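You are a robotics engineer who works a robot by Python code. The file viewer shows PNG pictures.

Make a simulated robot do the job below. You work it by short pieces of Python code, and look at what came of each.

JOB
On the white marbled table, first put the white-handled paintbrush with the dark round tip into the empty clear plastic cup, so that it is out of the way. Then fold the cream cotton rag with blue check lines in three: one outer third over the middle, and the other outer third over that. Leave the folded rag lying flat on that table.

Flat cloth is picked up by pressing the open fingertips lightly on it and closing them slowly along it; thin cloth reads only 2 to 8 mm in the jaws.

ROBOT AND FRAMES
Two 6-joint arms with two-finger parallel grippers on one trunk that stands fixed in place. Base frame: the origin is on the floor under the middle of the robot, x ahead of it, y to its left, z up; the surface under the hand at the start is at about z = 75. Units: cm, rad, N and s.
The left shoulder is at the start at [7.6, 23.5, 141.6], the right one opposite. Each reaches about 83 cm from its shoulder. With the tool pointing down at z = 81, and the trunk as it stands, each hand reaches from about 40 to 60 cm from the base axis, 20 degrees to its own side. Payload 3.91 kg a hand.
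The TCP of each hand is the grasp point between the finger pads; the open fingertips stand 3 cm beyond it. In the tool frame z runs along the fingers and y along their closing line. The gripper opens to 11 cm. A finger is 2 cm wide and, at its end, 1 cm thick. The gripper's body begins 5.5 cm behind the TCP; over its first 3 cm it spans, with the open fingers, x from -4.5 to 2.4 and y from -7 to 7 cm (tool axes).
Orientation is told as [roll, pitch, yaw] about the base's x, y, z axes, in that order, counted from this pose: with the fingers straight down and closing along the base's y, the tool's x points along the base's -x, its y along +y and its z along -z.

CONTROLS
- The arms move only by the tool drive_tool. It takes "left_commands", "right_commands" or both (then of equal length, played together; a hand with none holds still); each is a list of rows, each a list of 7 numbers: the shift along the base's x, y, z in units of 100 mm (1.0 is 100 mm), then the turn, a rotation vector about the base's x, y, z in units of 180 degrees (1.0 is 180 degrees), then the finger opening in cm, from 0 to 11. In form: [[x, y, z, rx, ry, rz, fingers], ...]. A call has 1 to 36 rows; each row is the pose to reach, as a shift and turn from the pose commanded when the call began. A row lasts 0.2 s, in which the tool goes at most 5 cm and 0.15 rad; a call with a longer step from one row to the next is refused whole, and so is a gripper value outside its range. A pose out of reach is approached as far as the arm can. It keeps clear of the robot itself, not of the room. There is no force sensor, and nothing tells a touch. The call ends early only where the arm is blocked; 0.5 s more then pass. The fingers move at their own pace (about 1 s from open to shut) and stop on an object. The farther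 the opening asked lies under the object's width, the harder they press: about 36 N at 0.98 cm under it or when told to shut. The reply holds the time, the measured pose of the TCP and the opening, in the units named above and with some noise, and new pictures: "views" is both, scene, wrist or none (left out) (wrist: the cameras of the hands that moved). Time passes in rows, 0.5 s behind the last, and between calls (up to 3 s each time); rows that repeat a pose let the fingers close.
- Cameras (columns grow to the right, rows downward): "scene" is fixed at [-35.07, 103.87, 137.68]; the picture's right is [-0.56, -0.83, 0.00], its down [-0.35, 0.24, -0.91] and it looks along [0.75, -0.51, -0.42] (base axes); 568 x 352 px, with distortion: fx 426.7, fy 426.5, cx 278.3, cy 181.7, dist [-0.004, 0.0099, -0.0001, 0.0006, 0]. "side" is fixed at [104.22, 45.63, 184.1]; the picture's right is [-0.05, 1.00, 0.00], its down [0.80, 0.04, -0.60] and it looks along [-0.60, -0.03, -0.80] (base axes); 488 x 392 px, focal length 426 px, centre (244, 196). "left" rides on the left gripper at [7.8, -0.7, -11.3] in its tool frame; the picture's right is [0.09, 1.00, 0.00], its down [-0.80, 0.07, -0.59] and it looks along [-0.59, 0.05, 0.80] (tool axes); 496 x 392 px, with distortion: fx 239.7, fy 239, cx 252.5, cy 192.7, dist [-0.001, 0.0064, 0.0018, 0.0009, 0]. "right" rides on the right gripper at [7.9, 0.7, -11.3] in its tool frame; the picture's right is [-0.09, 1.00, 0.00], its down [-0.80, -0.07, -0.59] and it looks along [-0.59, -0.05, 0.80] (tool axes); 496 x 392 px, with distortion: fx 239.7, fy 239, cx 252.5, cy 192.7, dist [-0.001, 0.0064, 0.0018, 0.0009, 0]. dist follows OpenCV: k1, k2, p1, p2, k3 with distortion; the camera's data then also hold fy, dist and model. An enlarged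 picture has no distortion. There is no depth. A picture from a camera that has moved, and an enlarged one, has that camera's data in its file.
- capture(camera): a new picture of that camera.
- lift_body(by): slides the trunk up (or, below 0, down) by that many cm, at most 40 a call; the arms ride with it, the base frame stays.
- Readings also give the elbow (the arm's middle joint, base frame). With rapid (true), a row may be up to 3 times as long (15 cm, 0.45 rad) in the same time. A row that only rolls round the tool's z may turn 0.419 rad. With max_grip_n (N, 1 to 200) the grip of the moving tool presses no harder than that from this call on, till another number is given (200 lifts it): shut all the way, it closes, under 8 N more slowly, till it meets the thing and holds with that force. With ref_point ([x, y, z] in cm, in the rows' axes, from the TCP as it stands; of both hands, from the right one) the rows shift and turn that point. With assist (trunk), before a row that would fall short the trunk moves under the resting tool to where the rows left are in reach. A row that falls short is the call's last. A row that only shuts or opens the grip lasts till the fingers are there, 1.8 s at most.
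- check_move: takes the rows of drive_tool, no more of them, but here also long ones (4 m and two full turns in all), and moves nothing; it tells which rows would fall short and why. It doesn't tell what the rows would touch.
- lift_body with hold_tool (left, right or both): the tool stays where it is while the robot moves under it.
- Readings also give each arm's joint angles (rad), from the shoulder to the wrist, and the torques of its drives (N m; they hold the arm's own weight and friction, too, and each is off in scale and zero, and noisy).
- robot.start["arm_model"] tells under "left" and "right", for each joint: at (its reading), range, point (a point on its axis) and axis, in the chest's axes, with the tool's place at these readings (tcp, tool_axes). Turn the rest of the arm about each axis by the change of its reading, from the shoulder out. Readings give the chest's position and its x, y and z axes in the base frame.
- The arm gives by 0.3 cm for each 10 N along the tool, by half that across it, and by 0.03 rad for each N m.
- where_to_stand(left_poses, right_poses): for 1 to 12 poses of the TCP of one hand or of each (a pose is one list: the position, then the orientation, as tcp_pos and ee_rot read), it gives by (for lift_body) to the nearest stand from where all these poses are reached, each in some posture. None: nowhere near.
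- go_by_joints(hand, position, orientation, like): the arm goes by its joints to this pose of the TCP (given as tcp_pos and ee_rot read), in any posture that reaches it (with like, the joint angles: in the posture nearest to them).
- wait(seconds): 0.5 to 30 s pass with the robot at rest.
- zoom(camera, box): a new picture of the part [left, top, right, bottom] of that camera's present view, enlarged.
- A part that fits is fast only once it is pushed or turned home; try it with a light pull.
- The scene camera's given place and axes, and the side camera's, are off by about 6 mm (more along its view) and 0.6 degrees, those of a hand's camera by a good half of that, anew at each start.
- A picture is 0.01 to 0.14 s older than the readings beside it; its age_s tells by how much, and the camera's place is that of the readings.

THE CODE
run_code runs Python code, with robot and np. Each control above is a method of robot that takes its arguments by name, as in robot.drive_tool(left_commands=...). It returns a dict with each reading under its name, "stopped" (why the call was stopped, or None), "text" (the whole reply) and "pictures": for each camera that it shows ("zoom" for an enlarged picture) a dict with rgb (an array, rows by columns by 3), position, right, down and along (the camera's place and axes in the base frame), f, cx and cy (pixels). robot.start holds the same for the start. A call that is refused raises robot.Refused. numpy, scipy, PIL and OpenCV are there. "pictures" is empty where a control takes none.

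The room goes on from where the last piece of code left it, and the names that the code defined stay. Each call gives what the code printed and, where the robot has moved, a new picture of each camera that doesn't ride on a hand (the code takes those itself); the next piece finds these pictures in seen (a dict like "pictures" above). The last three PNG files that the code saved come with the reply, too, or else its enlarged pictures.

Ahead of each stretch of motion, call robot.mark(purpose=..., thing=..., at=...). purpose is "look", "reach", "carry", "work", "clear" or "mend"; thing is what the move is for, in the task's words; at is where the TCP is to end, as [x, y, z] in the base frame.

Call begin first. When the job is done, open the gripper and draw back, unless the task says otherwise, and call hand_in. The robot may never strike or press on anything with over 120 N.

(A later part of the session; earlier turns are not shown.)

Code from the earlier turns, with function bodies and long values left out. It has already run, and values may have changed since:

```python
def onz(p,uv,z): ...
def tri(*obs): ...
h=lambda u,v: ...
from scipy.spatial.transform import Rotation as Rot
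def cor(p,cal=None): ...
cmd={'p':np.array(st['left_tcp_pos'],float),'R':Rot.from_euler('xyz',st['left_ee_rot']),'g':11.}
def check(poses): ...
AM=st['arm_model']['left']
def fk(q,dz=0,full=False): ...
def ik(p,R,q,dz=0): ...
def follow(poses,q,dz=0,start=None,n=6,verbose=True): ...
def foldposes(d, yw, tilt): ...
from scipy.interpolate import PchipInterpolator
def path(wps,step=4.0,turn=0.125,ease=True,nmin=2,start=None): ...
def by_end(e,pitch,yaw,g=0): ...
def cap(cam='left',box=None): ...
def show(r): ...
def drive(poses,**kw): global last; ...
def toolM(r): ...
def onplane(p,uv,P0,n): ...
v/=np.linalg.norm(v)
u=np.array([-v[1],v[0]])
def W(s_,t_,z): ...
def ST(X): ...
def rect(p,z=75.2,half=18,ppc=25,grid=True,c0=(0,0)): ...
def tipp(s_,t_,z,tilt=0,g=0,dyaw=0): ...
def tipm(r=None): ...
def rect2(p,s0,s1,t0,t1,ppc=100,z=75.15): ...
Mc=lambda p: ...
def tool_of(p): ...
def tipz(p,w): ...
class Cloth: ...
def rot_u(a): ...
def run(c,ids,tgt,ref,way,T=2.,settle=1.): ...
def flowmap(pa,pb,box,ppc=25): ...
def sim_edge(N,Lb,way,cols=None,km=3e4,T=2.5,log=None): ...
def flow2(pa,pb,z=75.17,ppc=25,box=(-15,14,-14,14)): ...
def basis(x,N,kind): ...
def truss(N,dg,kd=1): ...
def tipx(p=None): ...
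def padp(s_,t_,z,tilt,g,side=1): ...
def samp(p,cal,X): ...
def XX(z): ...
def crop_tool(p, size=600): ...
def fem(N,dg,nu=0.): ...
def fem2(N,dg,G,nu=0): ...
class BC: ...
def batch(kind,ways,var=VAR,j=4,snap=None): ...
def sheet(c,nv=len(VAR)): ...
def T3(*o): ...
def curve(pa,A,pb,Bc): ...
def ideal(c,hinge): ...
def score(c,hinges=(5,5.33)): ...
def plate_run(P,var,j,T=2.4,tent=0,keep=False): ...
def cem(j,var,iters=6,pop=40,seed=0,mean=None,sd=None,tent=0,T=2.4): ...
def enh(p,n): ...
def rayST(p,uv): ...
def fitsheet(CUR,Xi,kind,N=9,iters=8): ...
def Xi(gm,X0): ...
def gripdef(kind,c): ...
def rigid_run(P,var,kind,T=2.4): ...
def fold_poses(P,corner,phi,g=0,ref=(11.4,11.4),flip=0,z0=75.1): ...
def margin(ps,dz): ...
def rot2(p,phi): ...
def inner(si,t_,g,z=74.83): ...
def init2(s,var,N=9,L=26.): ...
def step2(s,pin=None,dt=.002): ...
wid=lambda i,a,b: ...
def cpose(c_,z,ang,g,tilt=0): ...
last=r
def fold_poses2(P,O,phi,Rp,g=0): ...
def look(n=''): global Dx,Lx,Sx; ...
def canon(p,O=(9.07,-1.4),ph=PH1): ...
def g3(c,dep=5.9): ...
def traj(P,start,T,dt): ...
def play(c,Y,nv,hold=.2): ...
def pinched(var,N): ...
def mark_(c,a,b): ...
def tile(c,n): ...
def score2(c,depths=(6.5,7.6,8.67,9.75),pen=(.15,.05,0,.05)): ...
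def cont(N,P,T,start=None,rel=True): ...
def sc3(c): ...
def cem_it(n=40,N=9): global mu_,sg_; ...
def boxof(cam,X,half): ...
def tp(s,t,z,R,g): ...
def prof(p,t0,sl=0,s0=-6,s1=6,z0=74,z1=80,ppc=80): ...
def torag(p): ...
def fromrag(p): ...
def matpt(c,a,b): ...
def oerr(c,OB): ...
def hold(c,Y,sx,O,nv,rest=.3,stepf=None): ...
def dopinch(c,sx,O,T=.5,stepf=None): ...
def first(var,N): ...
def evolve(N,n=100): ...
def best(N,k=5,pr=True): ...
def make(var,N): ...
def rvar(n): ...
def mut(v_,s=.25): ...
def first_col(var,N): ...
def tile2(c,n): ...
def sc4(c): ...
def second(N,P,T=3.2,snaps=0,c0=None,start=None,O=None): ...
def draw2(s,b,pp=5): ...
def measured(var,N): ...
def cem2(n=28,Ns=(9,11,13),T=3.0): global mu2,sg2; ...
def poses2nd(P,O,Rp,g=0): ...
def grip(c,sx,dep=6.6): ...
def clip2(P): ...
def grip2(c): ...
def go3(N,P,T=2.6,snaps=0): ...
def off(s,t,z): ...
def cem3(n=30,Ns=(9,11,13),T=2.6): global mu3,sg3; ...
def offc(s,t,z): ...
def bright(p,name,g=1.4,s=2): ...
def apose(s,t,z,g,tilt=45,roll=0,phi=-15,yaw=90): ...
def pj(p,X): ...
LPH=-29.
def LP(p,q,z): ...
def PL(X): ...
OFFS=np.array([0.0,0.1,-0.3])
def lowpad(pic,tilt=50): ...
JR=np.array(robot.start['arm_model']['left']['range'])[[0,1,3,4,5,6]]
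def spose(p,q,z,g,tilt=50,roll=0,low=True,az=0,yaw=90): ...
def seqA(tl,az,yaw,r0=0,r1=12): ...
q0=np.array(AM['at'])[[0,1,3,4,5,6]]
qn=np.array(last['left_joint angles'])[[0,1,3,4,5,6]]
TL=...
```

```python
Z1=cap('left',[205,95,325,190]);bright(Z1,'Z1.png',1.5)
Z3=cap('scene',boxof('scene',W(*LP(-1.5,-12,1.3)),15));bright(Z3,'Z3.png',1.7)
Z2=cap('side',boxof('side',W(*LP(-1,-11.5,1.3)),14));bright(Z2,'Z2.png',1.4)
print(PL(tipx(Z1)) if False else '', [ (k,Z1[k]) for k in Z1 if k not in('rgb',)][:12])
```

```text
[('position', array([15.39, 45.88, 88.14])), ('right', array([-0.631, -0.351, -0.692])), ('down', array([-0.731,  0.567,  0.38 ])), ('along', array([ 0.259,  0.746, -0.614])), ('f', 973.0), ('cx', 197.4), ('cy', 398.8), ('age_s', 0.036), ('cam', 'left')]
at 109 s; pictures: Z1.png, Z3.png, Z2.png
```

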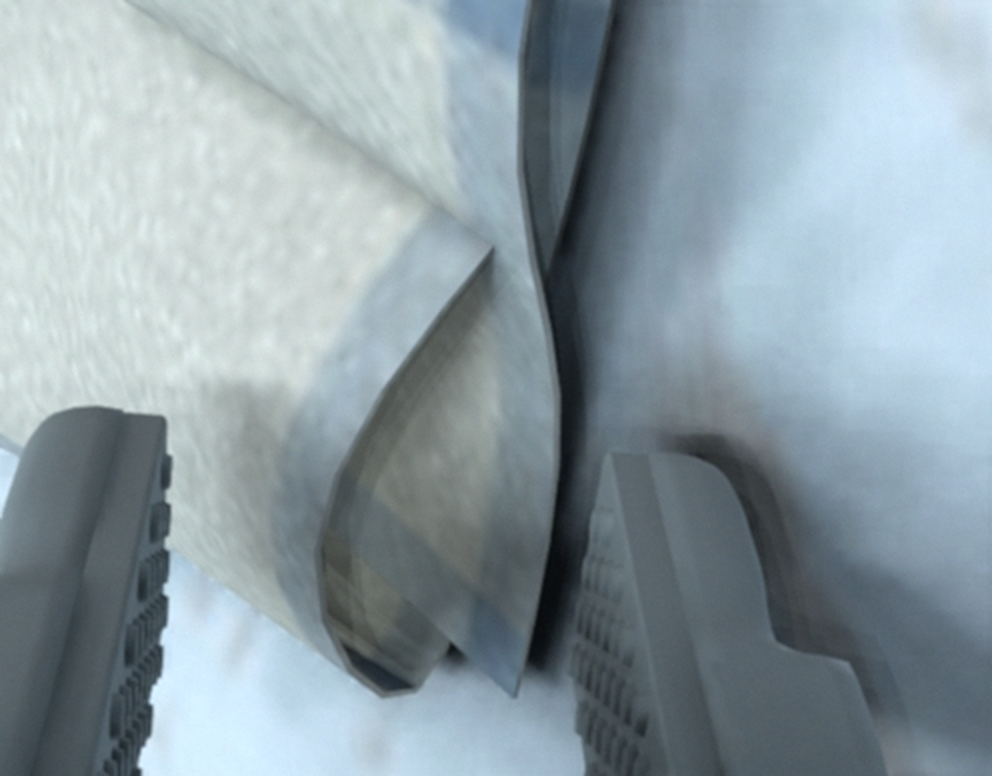

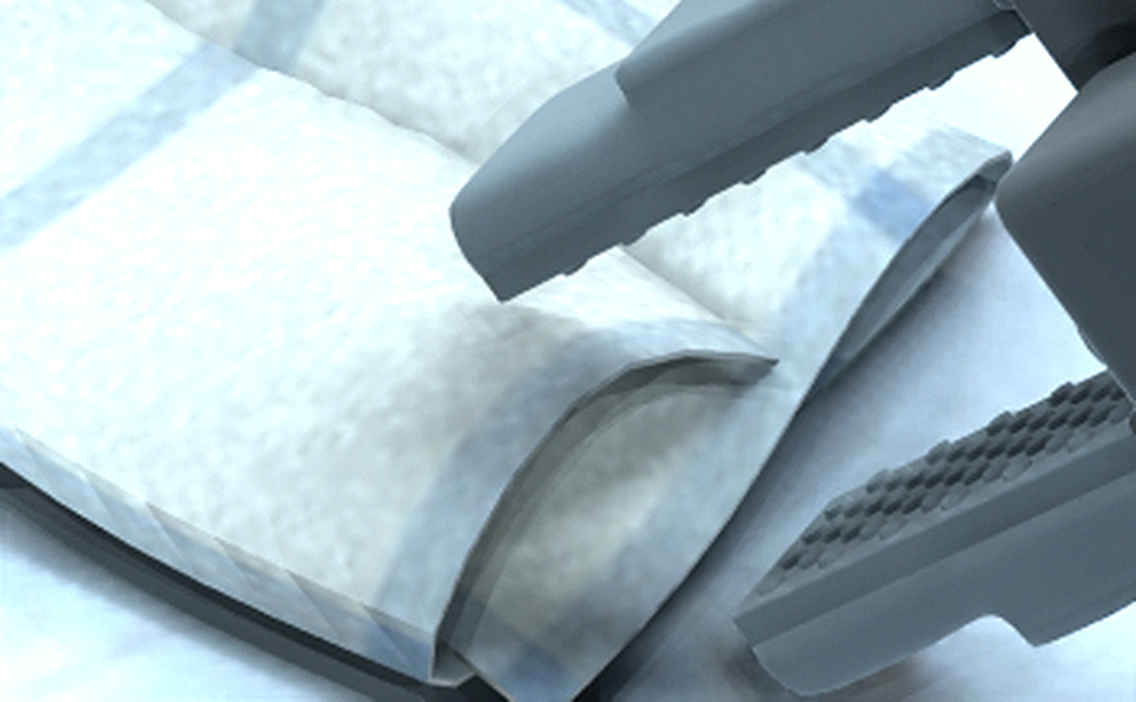

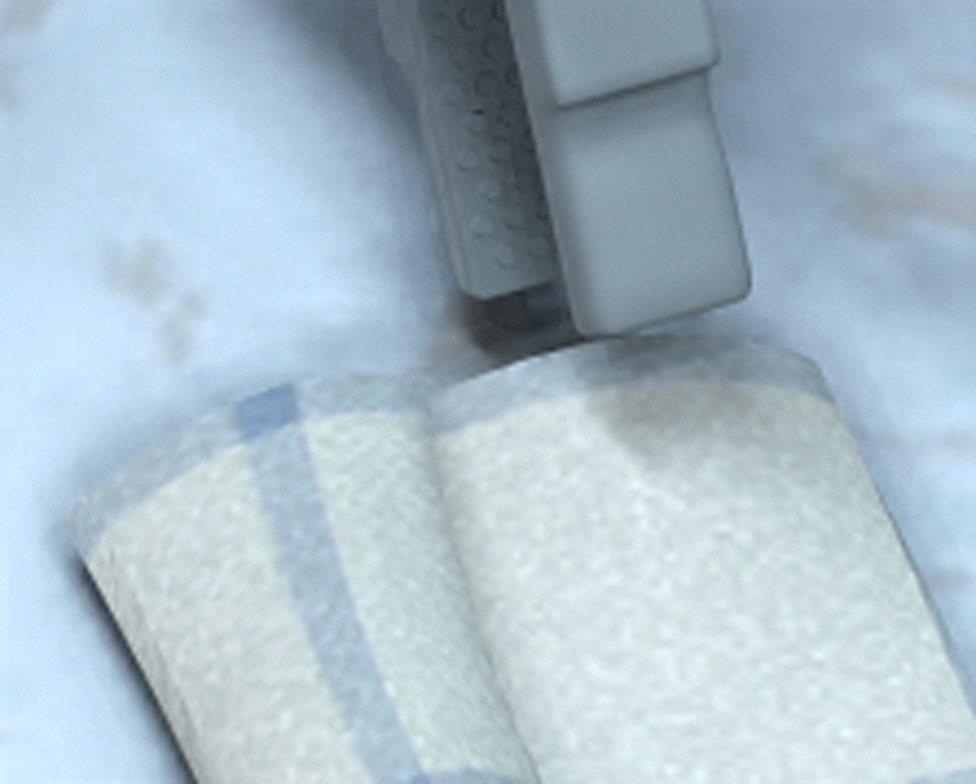

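```python
def curve3(pa,ca,pb,cb,n=9):
    def dens(c,m): 
        c=np.array(c,float);s_=np.r_[0,np.cumsum(np.linalg.norm(np.diff(c,axis=0),axis=1))];return PchipInterpolator(s_,c)(np.linspace(0,s_[-1],m))
    A_=dens(ca,n);B_=dens(cb,120);out=[]
    for a in A_:
        R_=[tri((cor(pa),h(*a)),(cor(pb),h(*b))) for b in B_];k=int(np.argmin([r_[1][0] for r_ in R_]));out.append(np.r_[PL(ST(R_[k][0])),R_[k][1][0],k])
    return np.array(out).round(2)
print('A',PL(T3((Z1,(493,248)),(Z3,(778,361)))[0]),T3((Z1,(493,248)),(Z3,(778,361)))[1])
print('arch');print(curve3(Z1,[(493,248),(440,315),(385,390),(335,480),(320,560),(325,630),(345,670),(385,695)],Z3,[(778,361),(740,352),(680,352),(620,372),(560,420),(500,495),(455,580),(437,640),(433,683)]))
print('first flap');print(curve3(Z1,[(525,10),(520,130),(540,270),(558,400),(552,530),(535,620),(517,695)],Z3,[(1005,155),(950,195),(895,255),(850,325),(800,405),(720,530),(640,630),(575,700),(545,735)]))
print('lower pad corner',PL(T3((Z1,(608,454)),(Z2,(470,295)))[0]),'other',PL(T3((Z1,(583,548)),(Z3,(737,622)))[0]),'upper',PL(T3((Z1,(166,418)),(Z2,(578,330)))[0]))
print(PL(tipx(cap())),robot.capture(camera='left').get('left_gripper_width'))
```

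```text
A [  0.26 -12.07   1.21] [0.15, 0.15]
arch
[[  0.18 -11.76   1.07   0.    10.  ]
 [ -1.2  -10.06  -0.52   0.    75.  ]
 [ -0.77 -11.32   1.42   0.    30.  ]
 [ -1.31 -11.15   1.53   0.06  40.  ]
 [ -1.63 -11.37   2.02   0.14  37.  ]
 [ -2.06 -11.51   2.33   0.14  39.  ]
 [ -2.46 -11.74   2.62   0.08  40.  ]
 [ -2.56 -12.33   3.15   0.    28.  ]
 [ -2.37 -13.18   3.47   0.     7.  ]]
first flap
[[  2.5  -13.22   2.64   0.12   0.  ]
 [  2.05 -13.37   2.87   0.06   2.  ]
 [  1.33 -13.06   2.43   0.    17.  ]
 [  0.54 -12.86   1.86   0.    34.  ]
 [ -0.23 -12.81   1.49   0.    48.  ]
 [ -1.02 -12.83   1.29   0.    60.  ]
 [ -1.73 -12.95   1.34   0.    68.  ]
 [ -2.32 -13.15   1.66   0.    71.  ]
 [ -2.84 -13.37   2.09   0.    72.  ]]
lower pad corner [ -0.97 -13.38   1.38] other [ -2.28 -12.98   0.46] upper [ -1.05 -10.84   3.71]
[ -1.84 -11.7    2.27] None
at 109 s; pictures: none, as the robot has not moved
```

```python
arch2=[(428,395),(480,368),(560,343),(640,335),(720,337),(790,350),(820,372),(835,400)]
print('A',PL(T3((Z1,(493,248)),(Z3,(778,361)),(Z2,(428,395)))[0]))
print(curve3(Z2,arch2,Z1,[(493,248),(440,315),(385,390),(335,480),(320,560),(325,630),(345,670),(385,695)],8))
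print(curve3(Z2,arch2,Z3,[(778,361),(740,352),(680,352),(620,372),(560,420),(500,495),(455,580),(437,640),(433,683)],8))
print(curve3(Z2,[(240,400),(330,378),(430,378)],Z1,[(525,-40),(525,10),(520,130),(540,270),(558,400),(552,530),(535,620),(517,695)],4))
for pt_ in [(558,400),(552,530),(517,695)]:
    print([PL(ST(onz(cor(Z1),h(*pt_),75.2+z))).tolist() for z in (.1,.4,.8)])
for pt_ in [(800,405),(720,530),(640,630)]:
    print([PL(ST(onz(cor(Z3),h(*pt_),75.2+z))).tolist() for z in (.1,.4,.8)])
```

```text
A [  0.16 -12.12   1.33]
[[  0.11 -11.99   1.62   0.     9.  ]
 [ -0.52 -11.84   2.11   0.    33.  ]
 [ -1.19 -11.66   2.45   0.    55.  ]
 [ -1.92 -11.49   2.51   0.01  73.  ]
 [ -2.7  -11.37   2.36   0.01  89.  ]
 [ -3.55 -11.31   2.03   0.   105.  ]
 [ -4.33 -11.26   1.36   0.1  118.  ]
 [ -4.73 -10.78   0.86   0.07 117.  ]]
[[  0.   -12.21   1.32   0.01   2.  ]
 [ -0.63 -12.08   1.77   0.    12.  ]
 [ -1.3  -11.89   2.13   0.01  23.  ]
 [ -2.02 -11.67   2.27   0.    37.  ]
 [ -2.8  -11.5    2.16   0.    54.  ]
 [ -3.6  -11.41   1.9    0.01  73.  ]
 [ -4.46 -11.37   1.29   0.01  99.  ]
 [ -4.87 -11.26   0.45   0.19 119.  ]]
[[  2.39 -12.46   1.93   0.     5.  ]
 [  1.55 -12.52   1.88   0.    25.  ]
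 [  0.73 -12.51   1.58   0.01  42.  ]
 [ -0.15 -12.5    1.21   0.01  58.  ]]
[[-1.35, -11.9, 0.1], [-1.18, -12.12, 0.4], [-0.96, -12.42, 0.8]]
[[-2.56, -12.04, 0.1], [-2.37, -12.26, 0.4], [-2.11, -12.55, 0.8]]
[[-4.4, -11.92, 0.1], [-4.17, -12.15, 0.4], [-3.85, -12.44, 0.8]]
[[0.92, -12.11, 0.1], [0.59, -12.27, 0.4], [0.16, -12.49, 0.8]]
[[-1.06, -12.34, 0.1], [-1.37, -12.5, 0.4], [-1.79, -12.72, 0.8]]
[[-2.67, -12.4, 0.1], [-2.98, -12.56, 0.4], [-3.39, -12.77, 0.8]]
at 109 s; pictures: none, as the robot has not moved
```

```python
def rel(dp,dq,dz,g,base=None,R=None):
    b=base or (cmd['p'],cmd['R']);d=rot2([dp,dq],LPH);tip=b[0]+b[1].apply([0,0,-3])+np.r_[v*d[0]+u*d[1],dz];R=R or b[1]
    return (tip-R.apply([0,0,-3]),R,g)
pp=[rel(-.2*f,2.6*f,.05*f,3.3) for f in (.2,.55,.85,1)]
r=check(pp)
if 'every row is in reach' in r['text']:
    drive(pp);Lx=cap();print(PL(tipx(Lx)))
    Z1=cap('left',[195,95,315,190]);bright(Z1,'Z1.png',1.5)
    Z3=cap('scene',boxof('scene',W(*LP(-1.5,-11,1.8)),15));bright(Z3,'Z3.png',1.6)
```

```text
every row is in reach
stopped None t 110.6 tcp [21.22, 57.06, 79.5] rot [-43.8   0.  112.2] w 3.27 
 cmd [21.49 57.15 79.28] [-44.   -0.  112.4] q [-0.784, 0.831, 0.0, 1.679, -0.073, -0.225, 2.67] tq [-5.91, 10.48, -0.93, 3.93, 0.0, 0.35, -0.09] chest [0.35, 0.3, 128.96]
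[-2.13 -9.36  2.26]
at 111 s; pictures: scene, side, Z1.png, Z3.png
```

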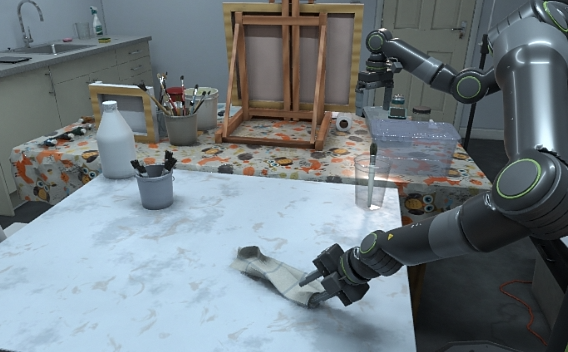

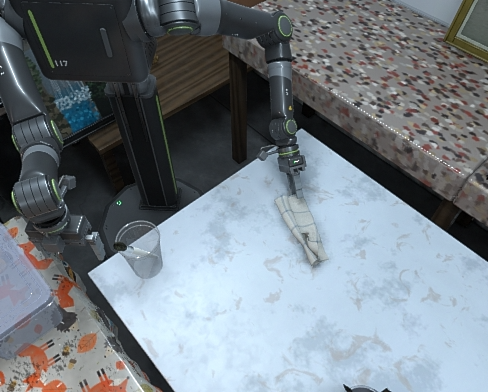

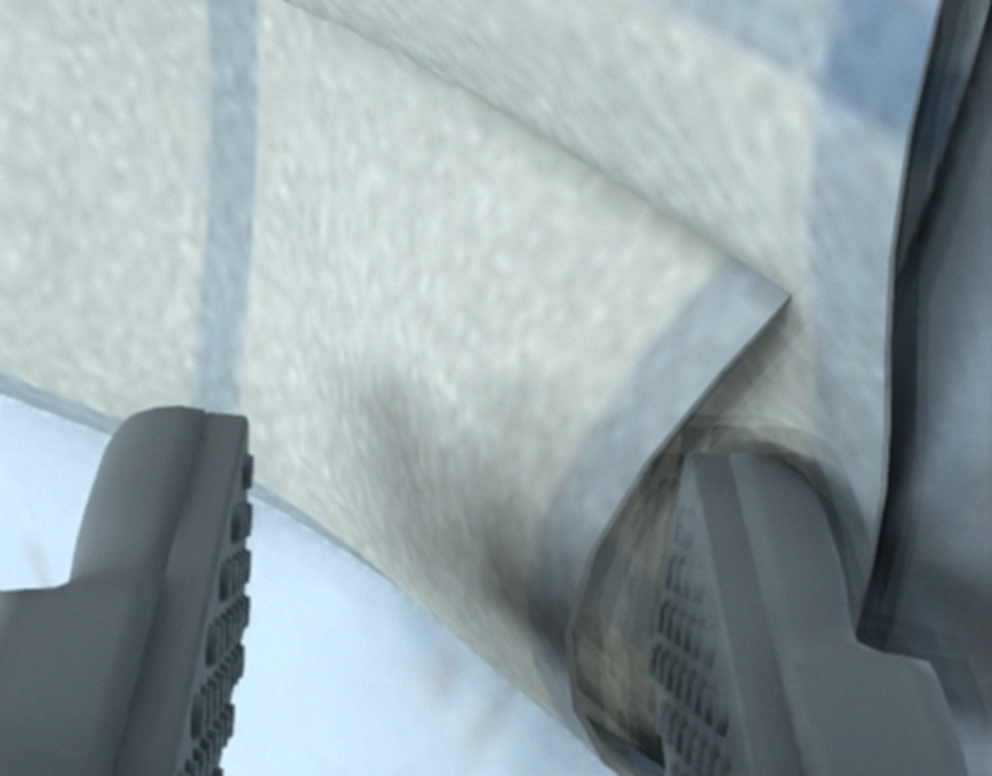

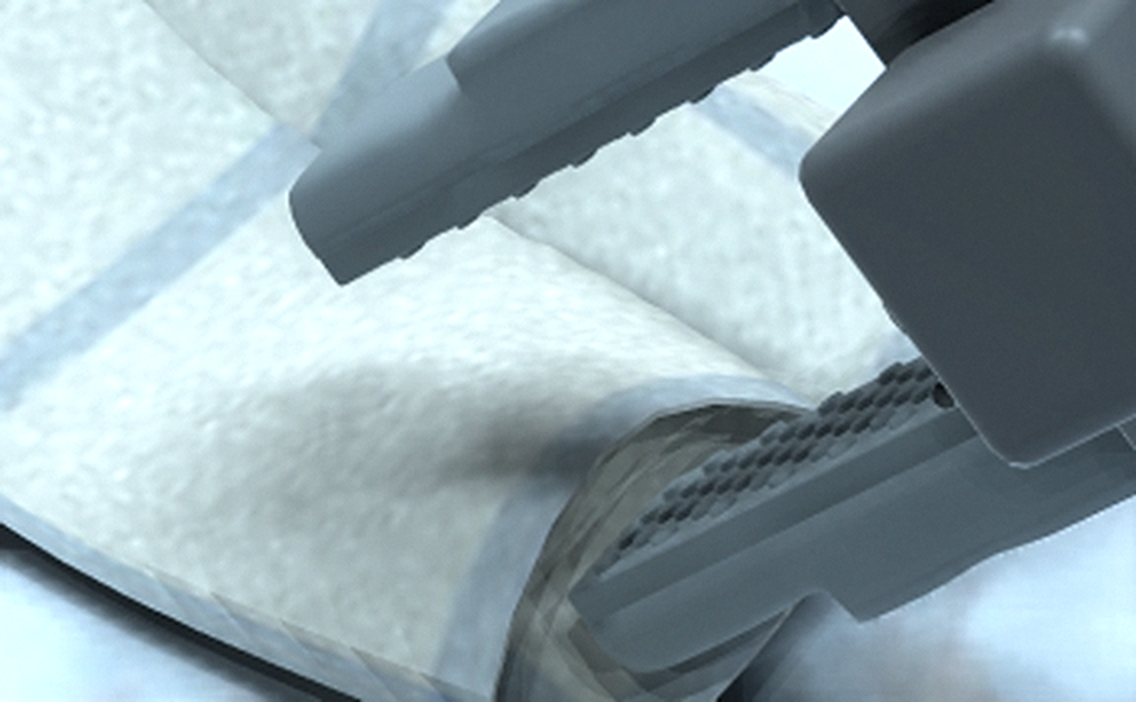

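```python
pp=[rel(0,.45,0,3.3),rel(0,.8,.02,3.3),rel(0,.8,.05,2.6),rel(0,.65,.1,1.9),rel(0,.45,.15,1.2),rel(0,.3,.2,.5),rel(0,.25,.25,0),rel(0,.25,.25,0),rel(0,.25,.25,0)]
r=check(pp)
if 'every row is in reach' in r['text']:
    drive(pp);Lx=cap();print(PL(tipx(Lx)))
    Z1=cap('left',[175,75,335,200]);bright(Z1,'Z1.png',1.4)
    Z3=cap('scene',boxof('scene',W(*LP(-1,-9,1.8)),22));bright(Z3,'Z3.png',1.4)
    Z2=cap('side',boxof('side',W(*LP(0,-7,1.5)),22));bright(Z2,'Z2.png',1.3)
```

```text
every row is in reach
stopped None t 113.9 tcp [21.47, 57.07, 79.84] rot [-43.5  -0.1 112.4] w 0.18 
 cmd [21.72 57.24 79.53] [-44.   -0.  112.4] q [-0.78, 0.84, 0.0, 1.688, -0.051, -0.239, 2.662] tq [-6.59, 10.38, -0.65, 3.99, -0.11, 0.35, -0.04] chest [0.35, 0.31, 128.96]
[-1.96 -9.11  2.51]
at 114 s; pictures: scene, side, Z1.png, Z3.png, Z2.png
```

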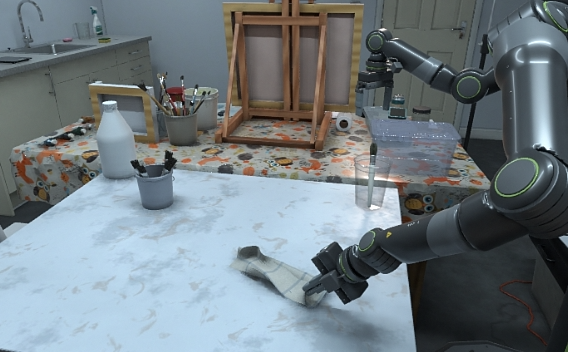

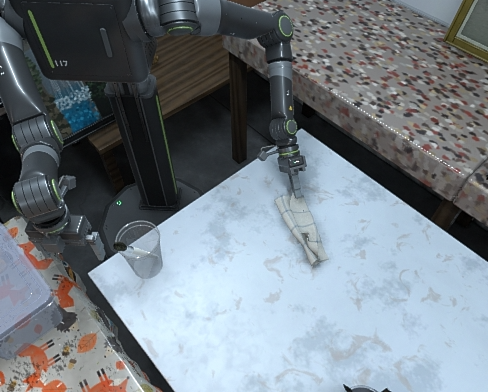

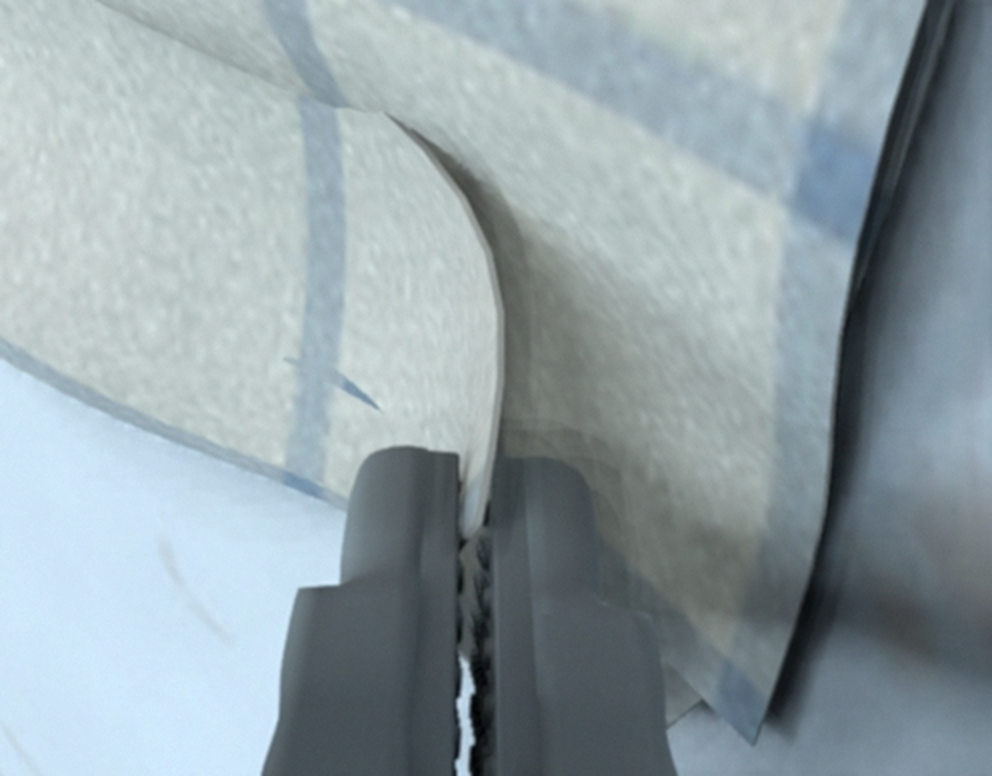

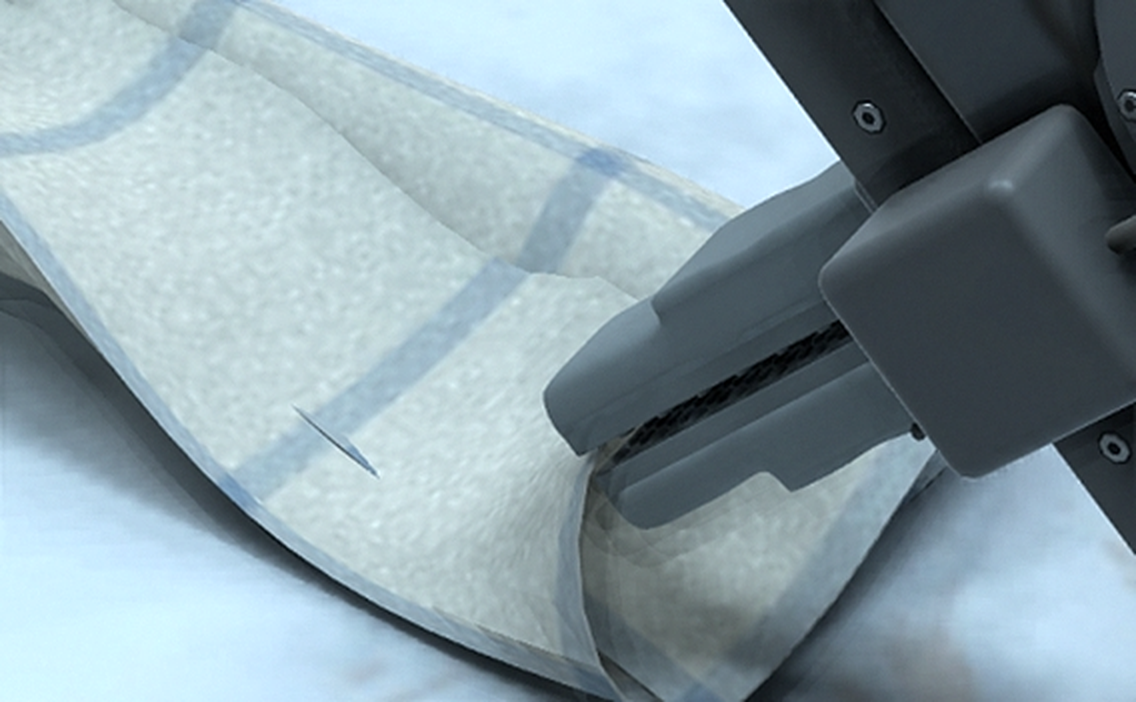

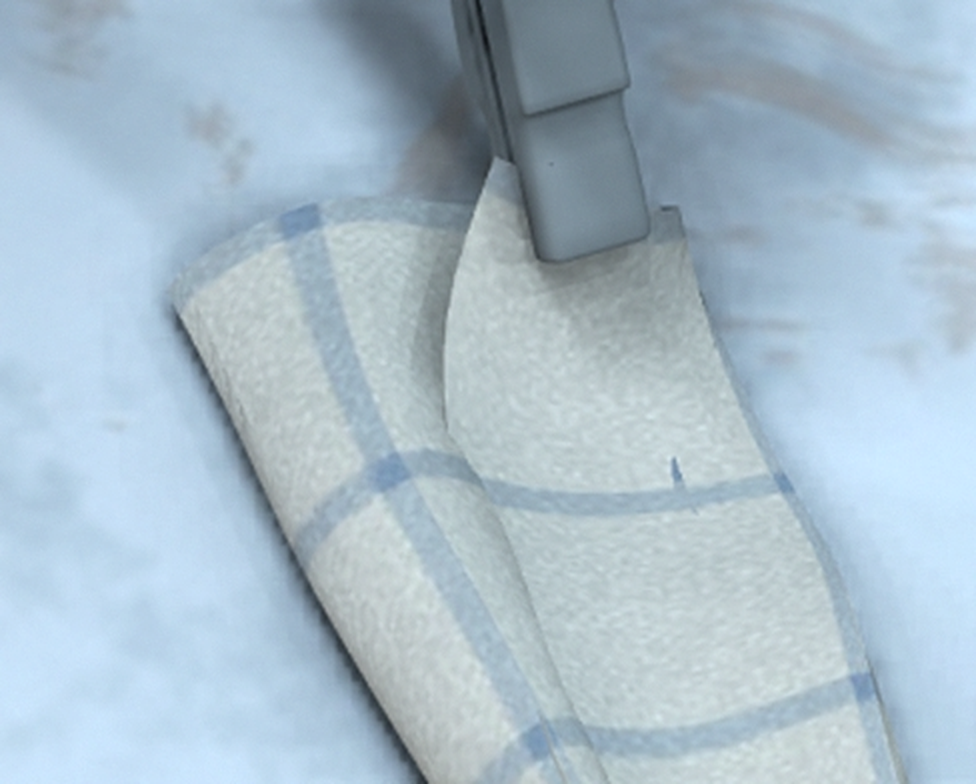

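```python
CUR=PL(tipx(Lx));BASE=(cmd['p'].copy(),cmd['R'])
def to(p,q,z,g=0,roll=0,tilt=None,az=0):
    R=apose(0,0,0,0,tilt or TL,roll,phi=LPH+az)[1];return rel(p-CUR[0],q-CUR[1],z-CUR[2],g,base=BASE,R=R)
wps=[to(-1.5,-9.6,4.6),to(-.3,-10,6.0),to(1.6,-10.2,6.0)]
pp=path(wps,step=1.4,turn=.1);r=check(pp)
if 'every row is in reach' in r['text']:
    robot.mark(purpose="mend",thing="cream cotton rag, draw the top flap's near corner over the first fold",at=[float(x) for x in to(3,-10.4,3.4)[0].round(1)])
    drive(pp);Lx=cap();print(PL(tipx(Lx)));bright(Lx,'Z1.png',1.2)
    Z3=cap('scene',boxof('scene',W(*LP(0,-2,2)),42));bright(Z3,'Z3.png',1.3)
    Z2=cap('side',boxof('side',W(*LP(0,-1,2)),44));bright(Z2,'Z2.png',1.3)
```

```text
every row is in reach
stopped None t 115.7 tcp [21.83, 53.37, 83.2] rot [-43.5   0.  112.5] w 0.18 
 cmd [22.07 53.53 83.02] [-44.   -0.  112.4] q [-0.855, 0.869, 0.0, 1.899, -0.136, -0.391, 2.772] tq [-7.25, 9.7, -0.92, 4.77, -0.19, 0.2, 0.0] chest [0.35, 0.3, 128.96]
[  1.48 -10.13   5.98]
at 117 s; pictures: scene, side, Z1.png, Z3.png, Z2.png
```

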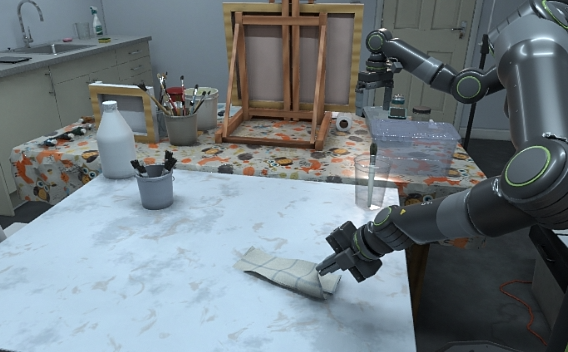

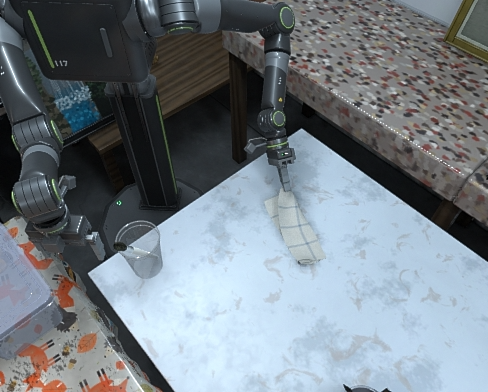

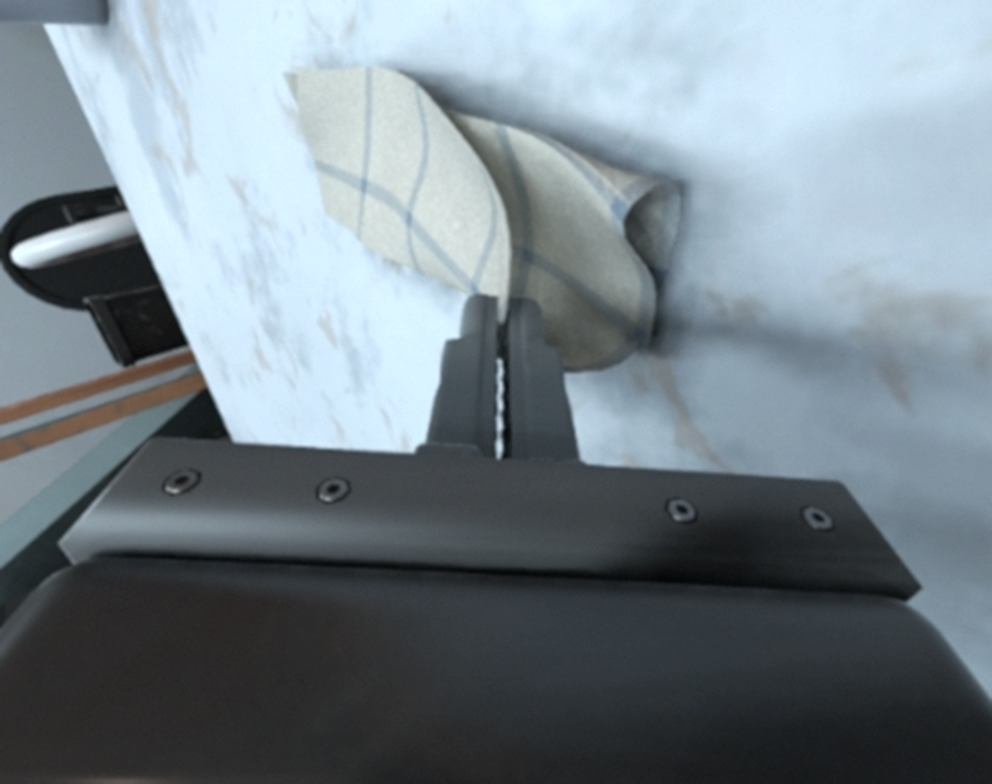

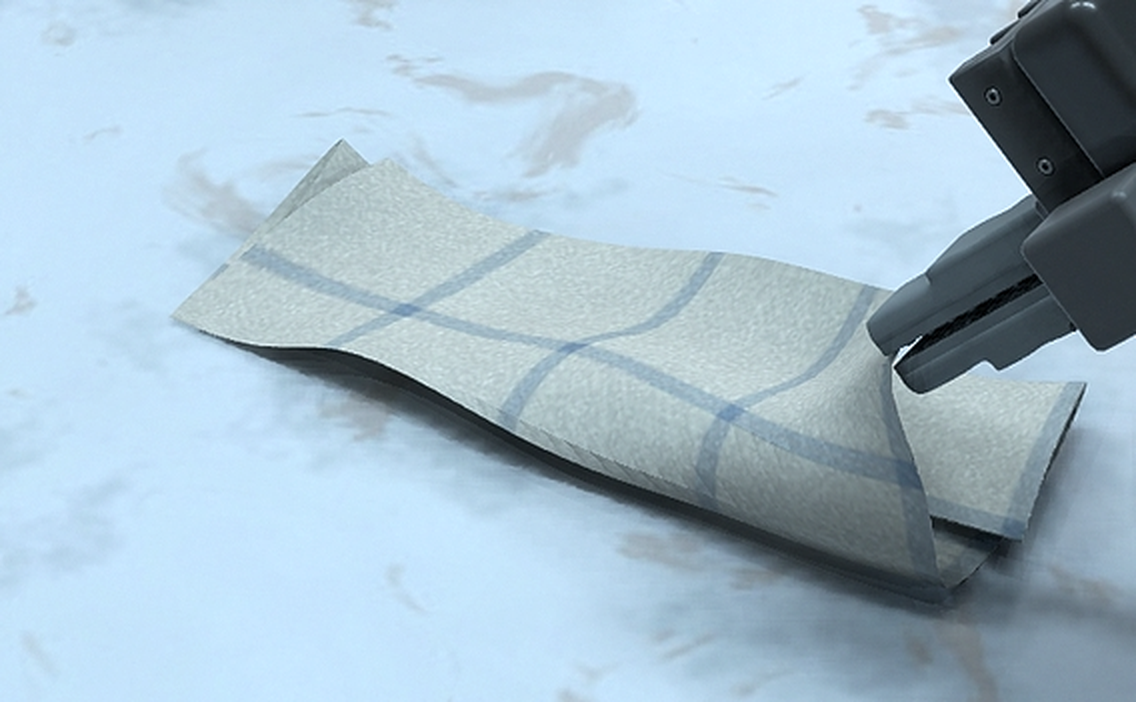

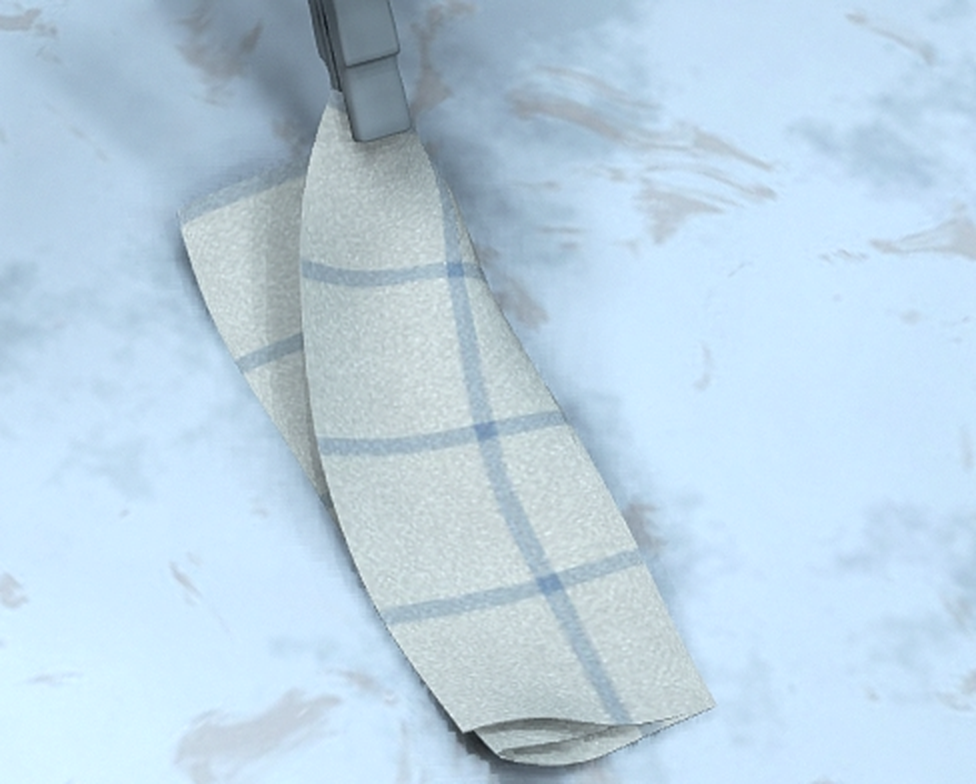

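```python
for k,o in {'B':((Z2,(462,731)),(Z3,(388,159))),'hem b3':((Z2,(387,613)),(Z3,(540,232)),(Lx,(371,68))),'hem b2':((Z2,(320,444)),(Z3,(714,253)),(Lx,(417,82))),'hem b1':((Z2,(303,268)),(Z3,(872,286)),(Lx,(494,195))),
 'x(.2375,1)':((Z2,(620,722)),(Z3,(249,250))),'x(.2375,b3)':((Z2,(549,584)),(Z3,(404,310)),(Lx,(365,185))),'x(.2375,b2)':((Z2,(485,431)),(Z3,(573,346)),(Lx,(408,218))),'x(.2375,b1)':((Z2,(456,270)),(Z3,(730,413))),
 'fold2 far':((Z2,(716,708)),(Z3,(172,317))),'fold1 far':((Z2,(500,755)),(Z3,(343,139))),'fold1 near':((Z2,(178,215)),(Z3,(1085,384)),(Lx,(678,182))),'D':((Z3,(1020,538)),(Lx,(627,215))),'base x(.4875,b1)':((Lx,(521,254)),(Z2,(440,330)))}.items():
    X,e=T3(*o);print(k,PL(X),e)
print('base .4875 stripe at near edge',PL(ST(onz(cor(Lx),h(655,272),75.25))),'.2375?',PL(ST(onz(cor(Lx),h(645,340),75.3))),'x',PL(ST(onz(cor(Lx),h(521,254),75.25))))
Z1=cap('left',[220,30,370,200]);bright(Z1,'Z1.png',1.4)
Z4=cap('scene',boxof('scene',W(*LP(1,-11,2)),18));bright(Z4,'Z4.png',1.6)
Z5=cap('side',boxof('side',W(*LP(1,11,1.5)),16));bright(Z5,'Z5.png',1.3)
```

```text
B [ 6.39 10.33  1.08] [0.02, 0.02]
hem b3 [6.94 4.95 0.25] [0.17, 0.1, 0.23]
hem b2 [ 7.   -1.15  2.03] [0.14, 0.18, 0.23]
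hem b1 [ 4.95 -7.46  4.06] [0.34, 0.31, 0.48]
x(.2375,1) [ 0.99 11.48  0.39] [0.06, 0.06]
x(.2375,b3) [1.21 5.86 0.49] [0.12, 0.1, 0.17]
x(.2375,b2) [1.17 0.01 1.77] [0.06, 0.15, 0.16]
x(.2375,b1) [-0.3  -6.11  2.86] [0.01, 0.01]
fold2 far [-2.43 11.75 -0.12] [0.04, 0.04]
fold1 far [ 5.79 11.74  1.59] [0.08, 0.08]
fold1 near [  7.01 -12.96   1.76] [0.92, 0.38, 1.07]
D [  4.05 -11.82  -0.59] [1.18, 1.18]
base x(.4875,b1) [ 0.49 -5.65 -0.23] [0.32, 0.32]
base .4875 stripe at near edge [  2.43 -12.5    0.05] .2375? [ -0.32 -12.93   0.1 ] x [ 0.99 -5.96  0.05]
at 117 s; pictures: Z1.png, Z4.png, Z5.png
```

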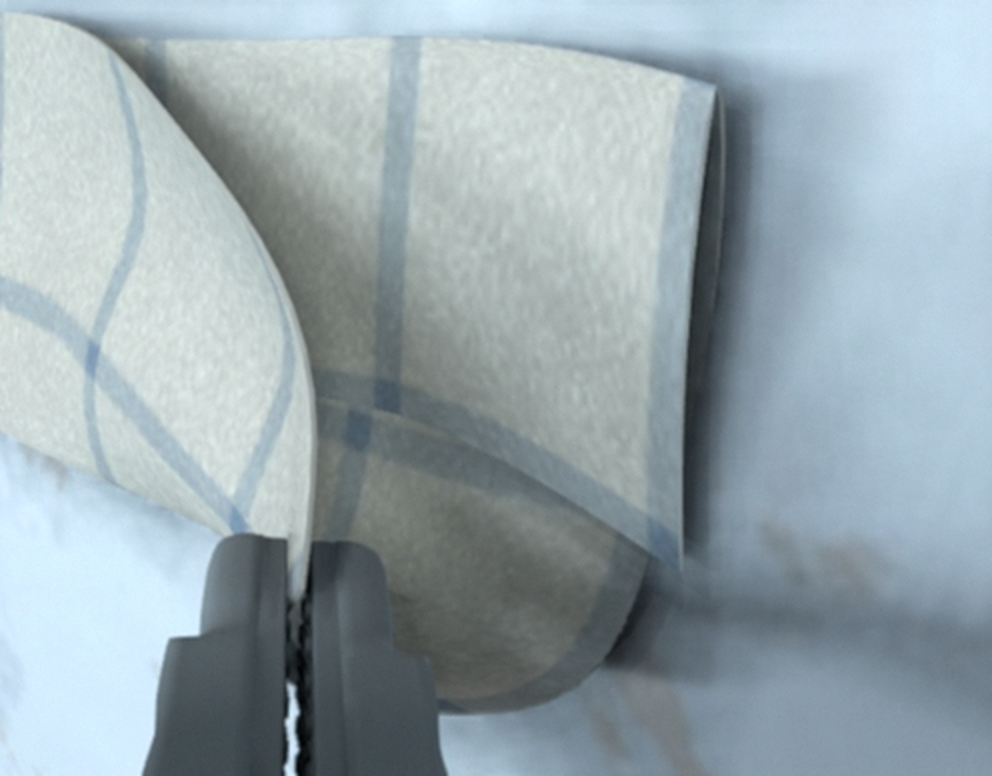

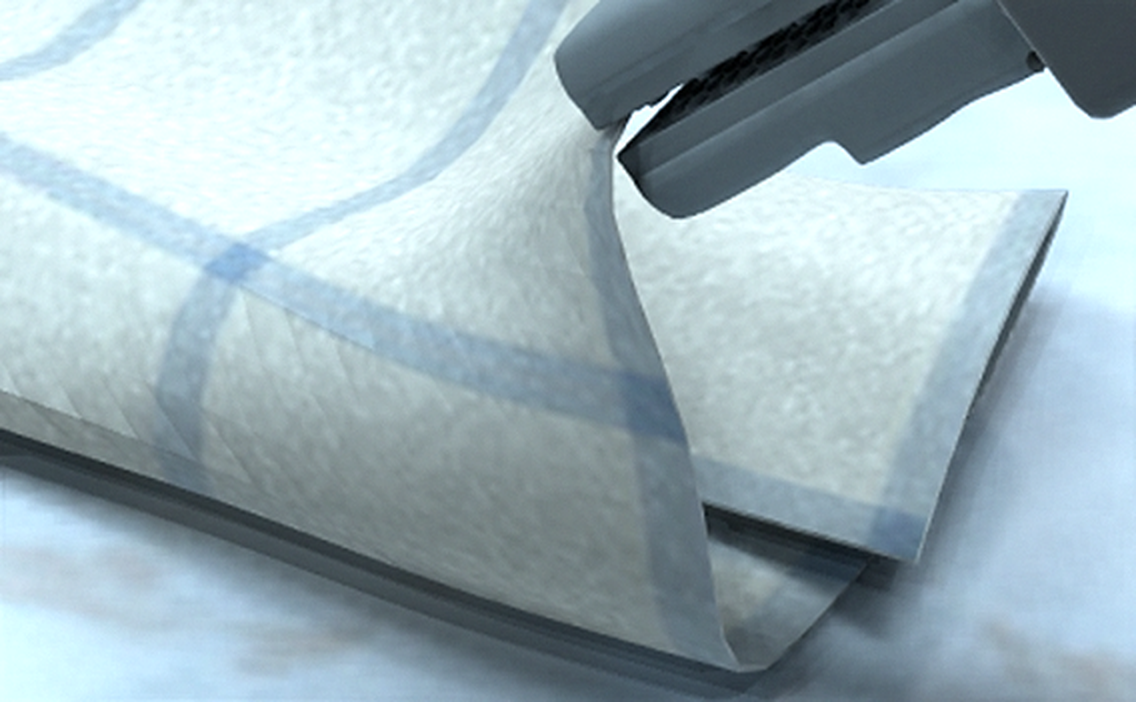

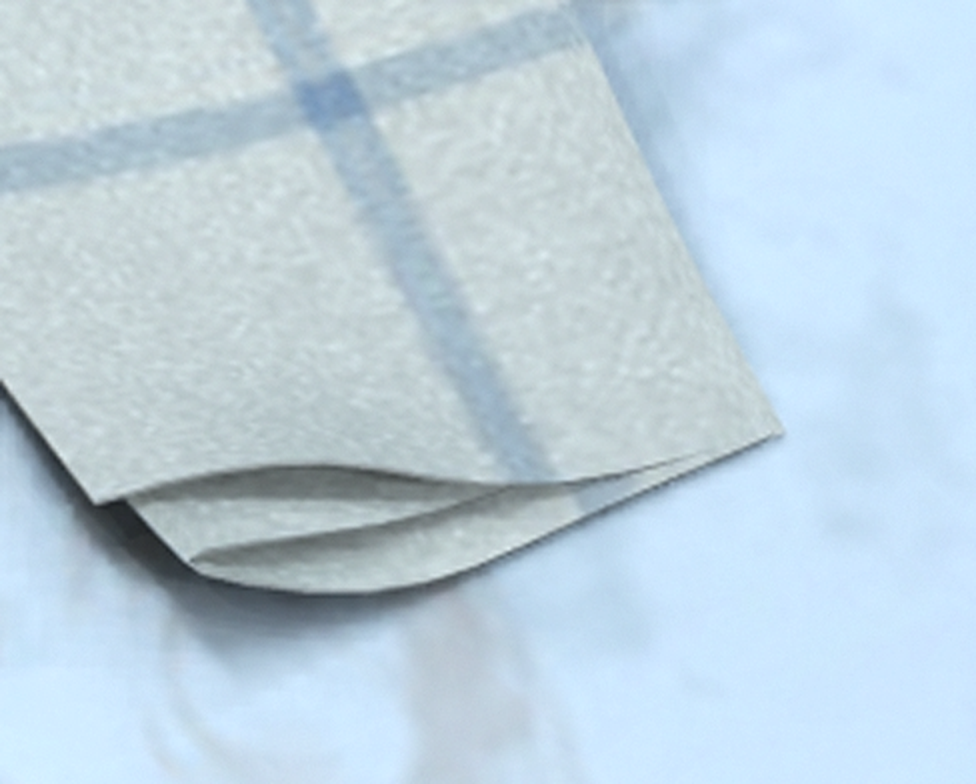

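```python
Lx=cap();bright(Lx,'Z1.png',1.2)
Z3=cap('scene',boxof('scene',W(*LP(1,-2,2)),42));bright(Z3,'Z3.png',1.3)
Z2=cap('side',boxof('side',W(*LP(2,-1,2)),44));bright(Z2,'Z2.png',1.3)
print(PL(tipx(Lx)))
```

```text
[  1.48 -10.14   5.98]
at 117 s; pictures: Z1.png, Z3.png, Z2.png
```

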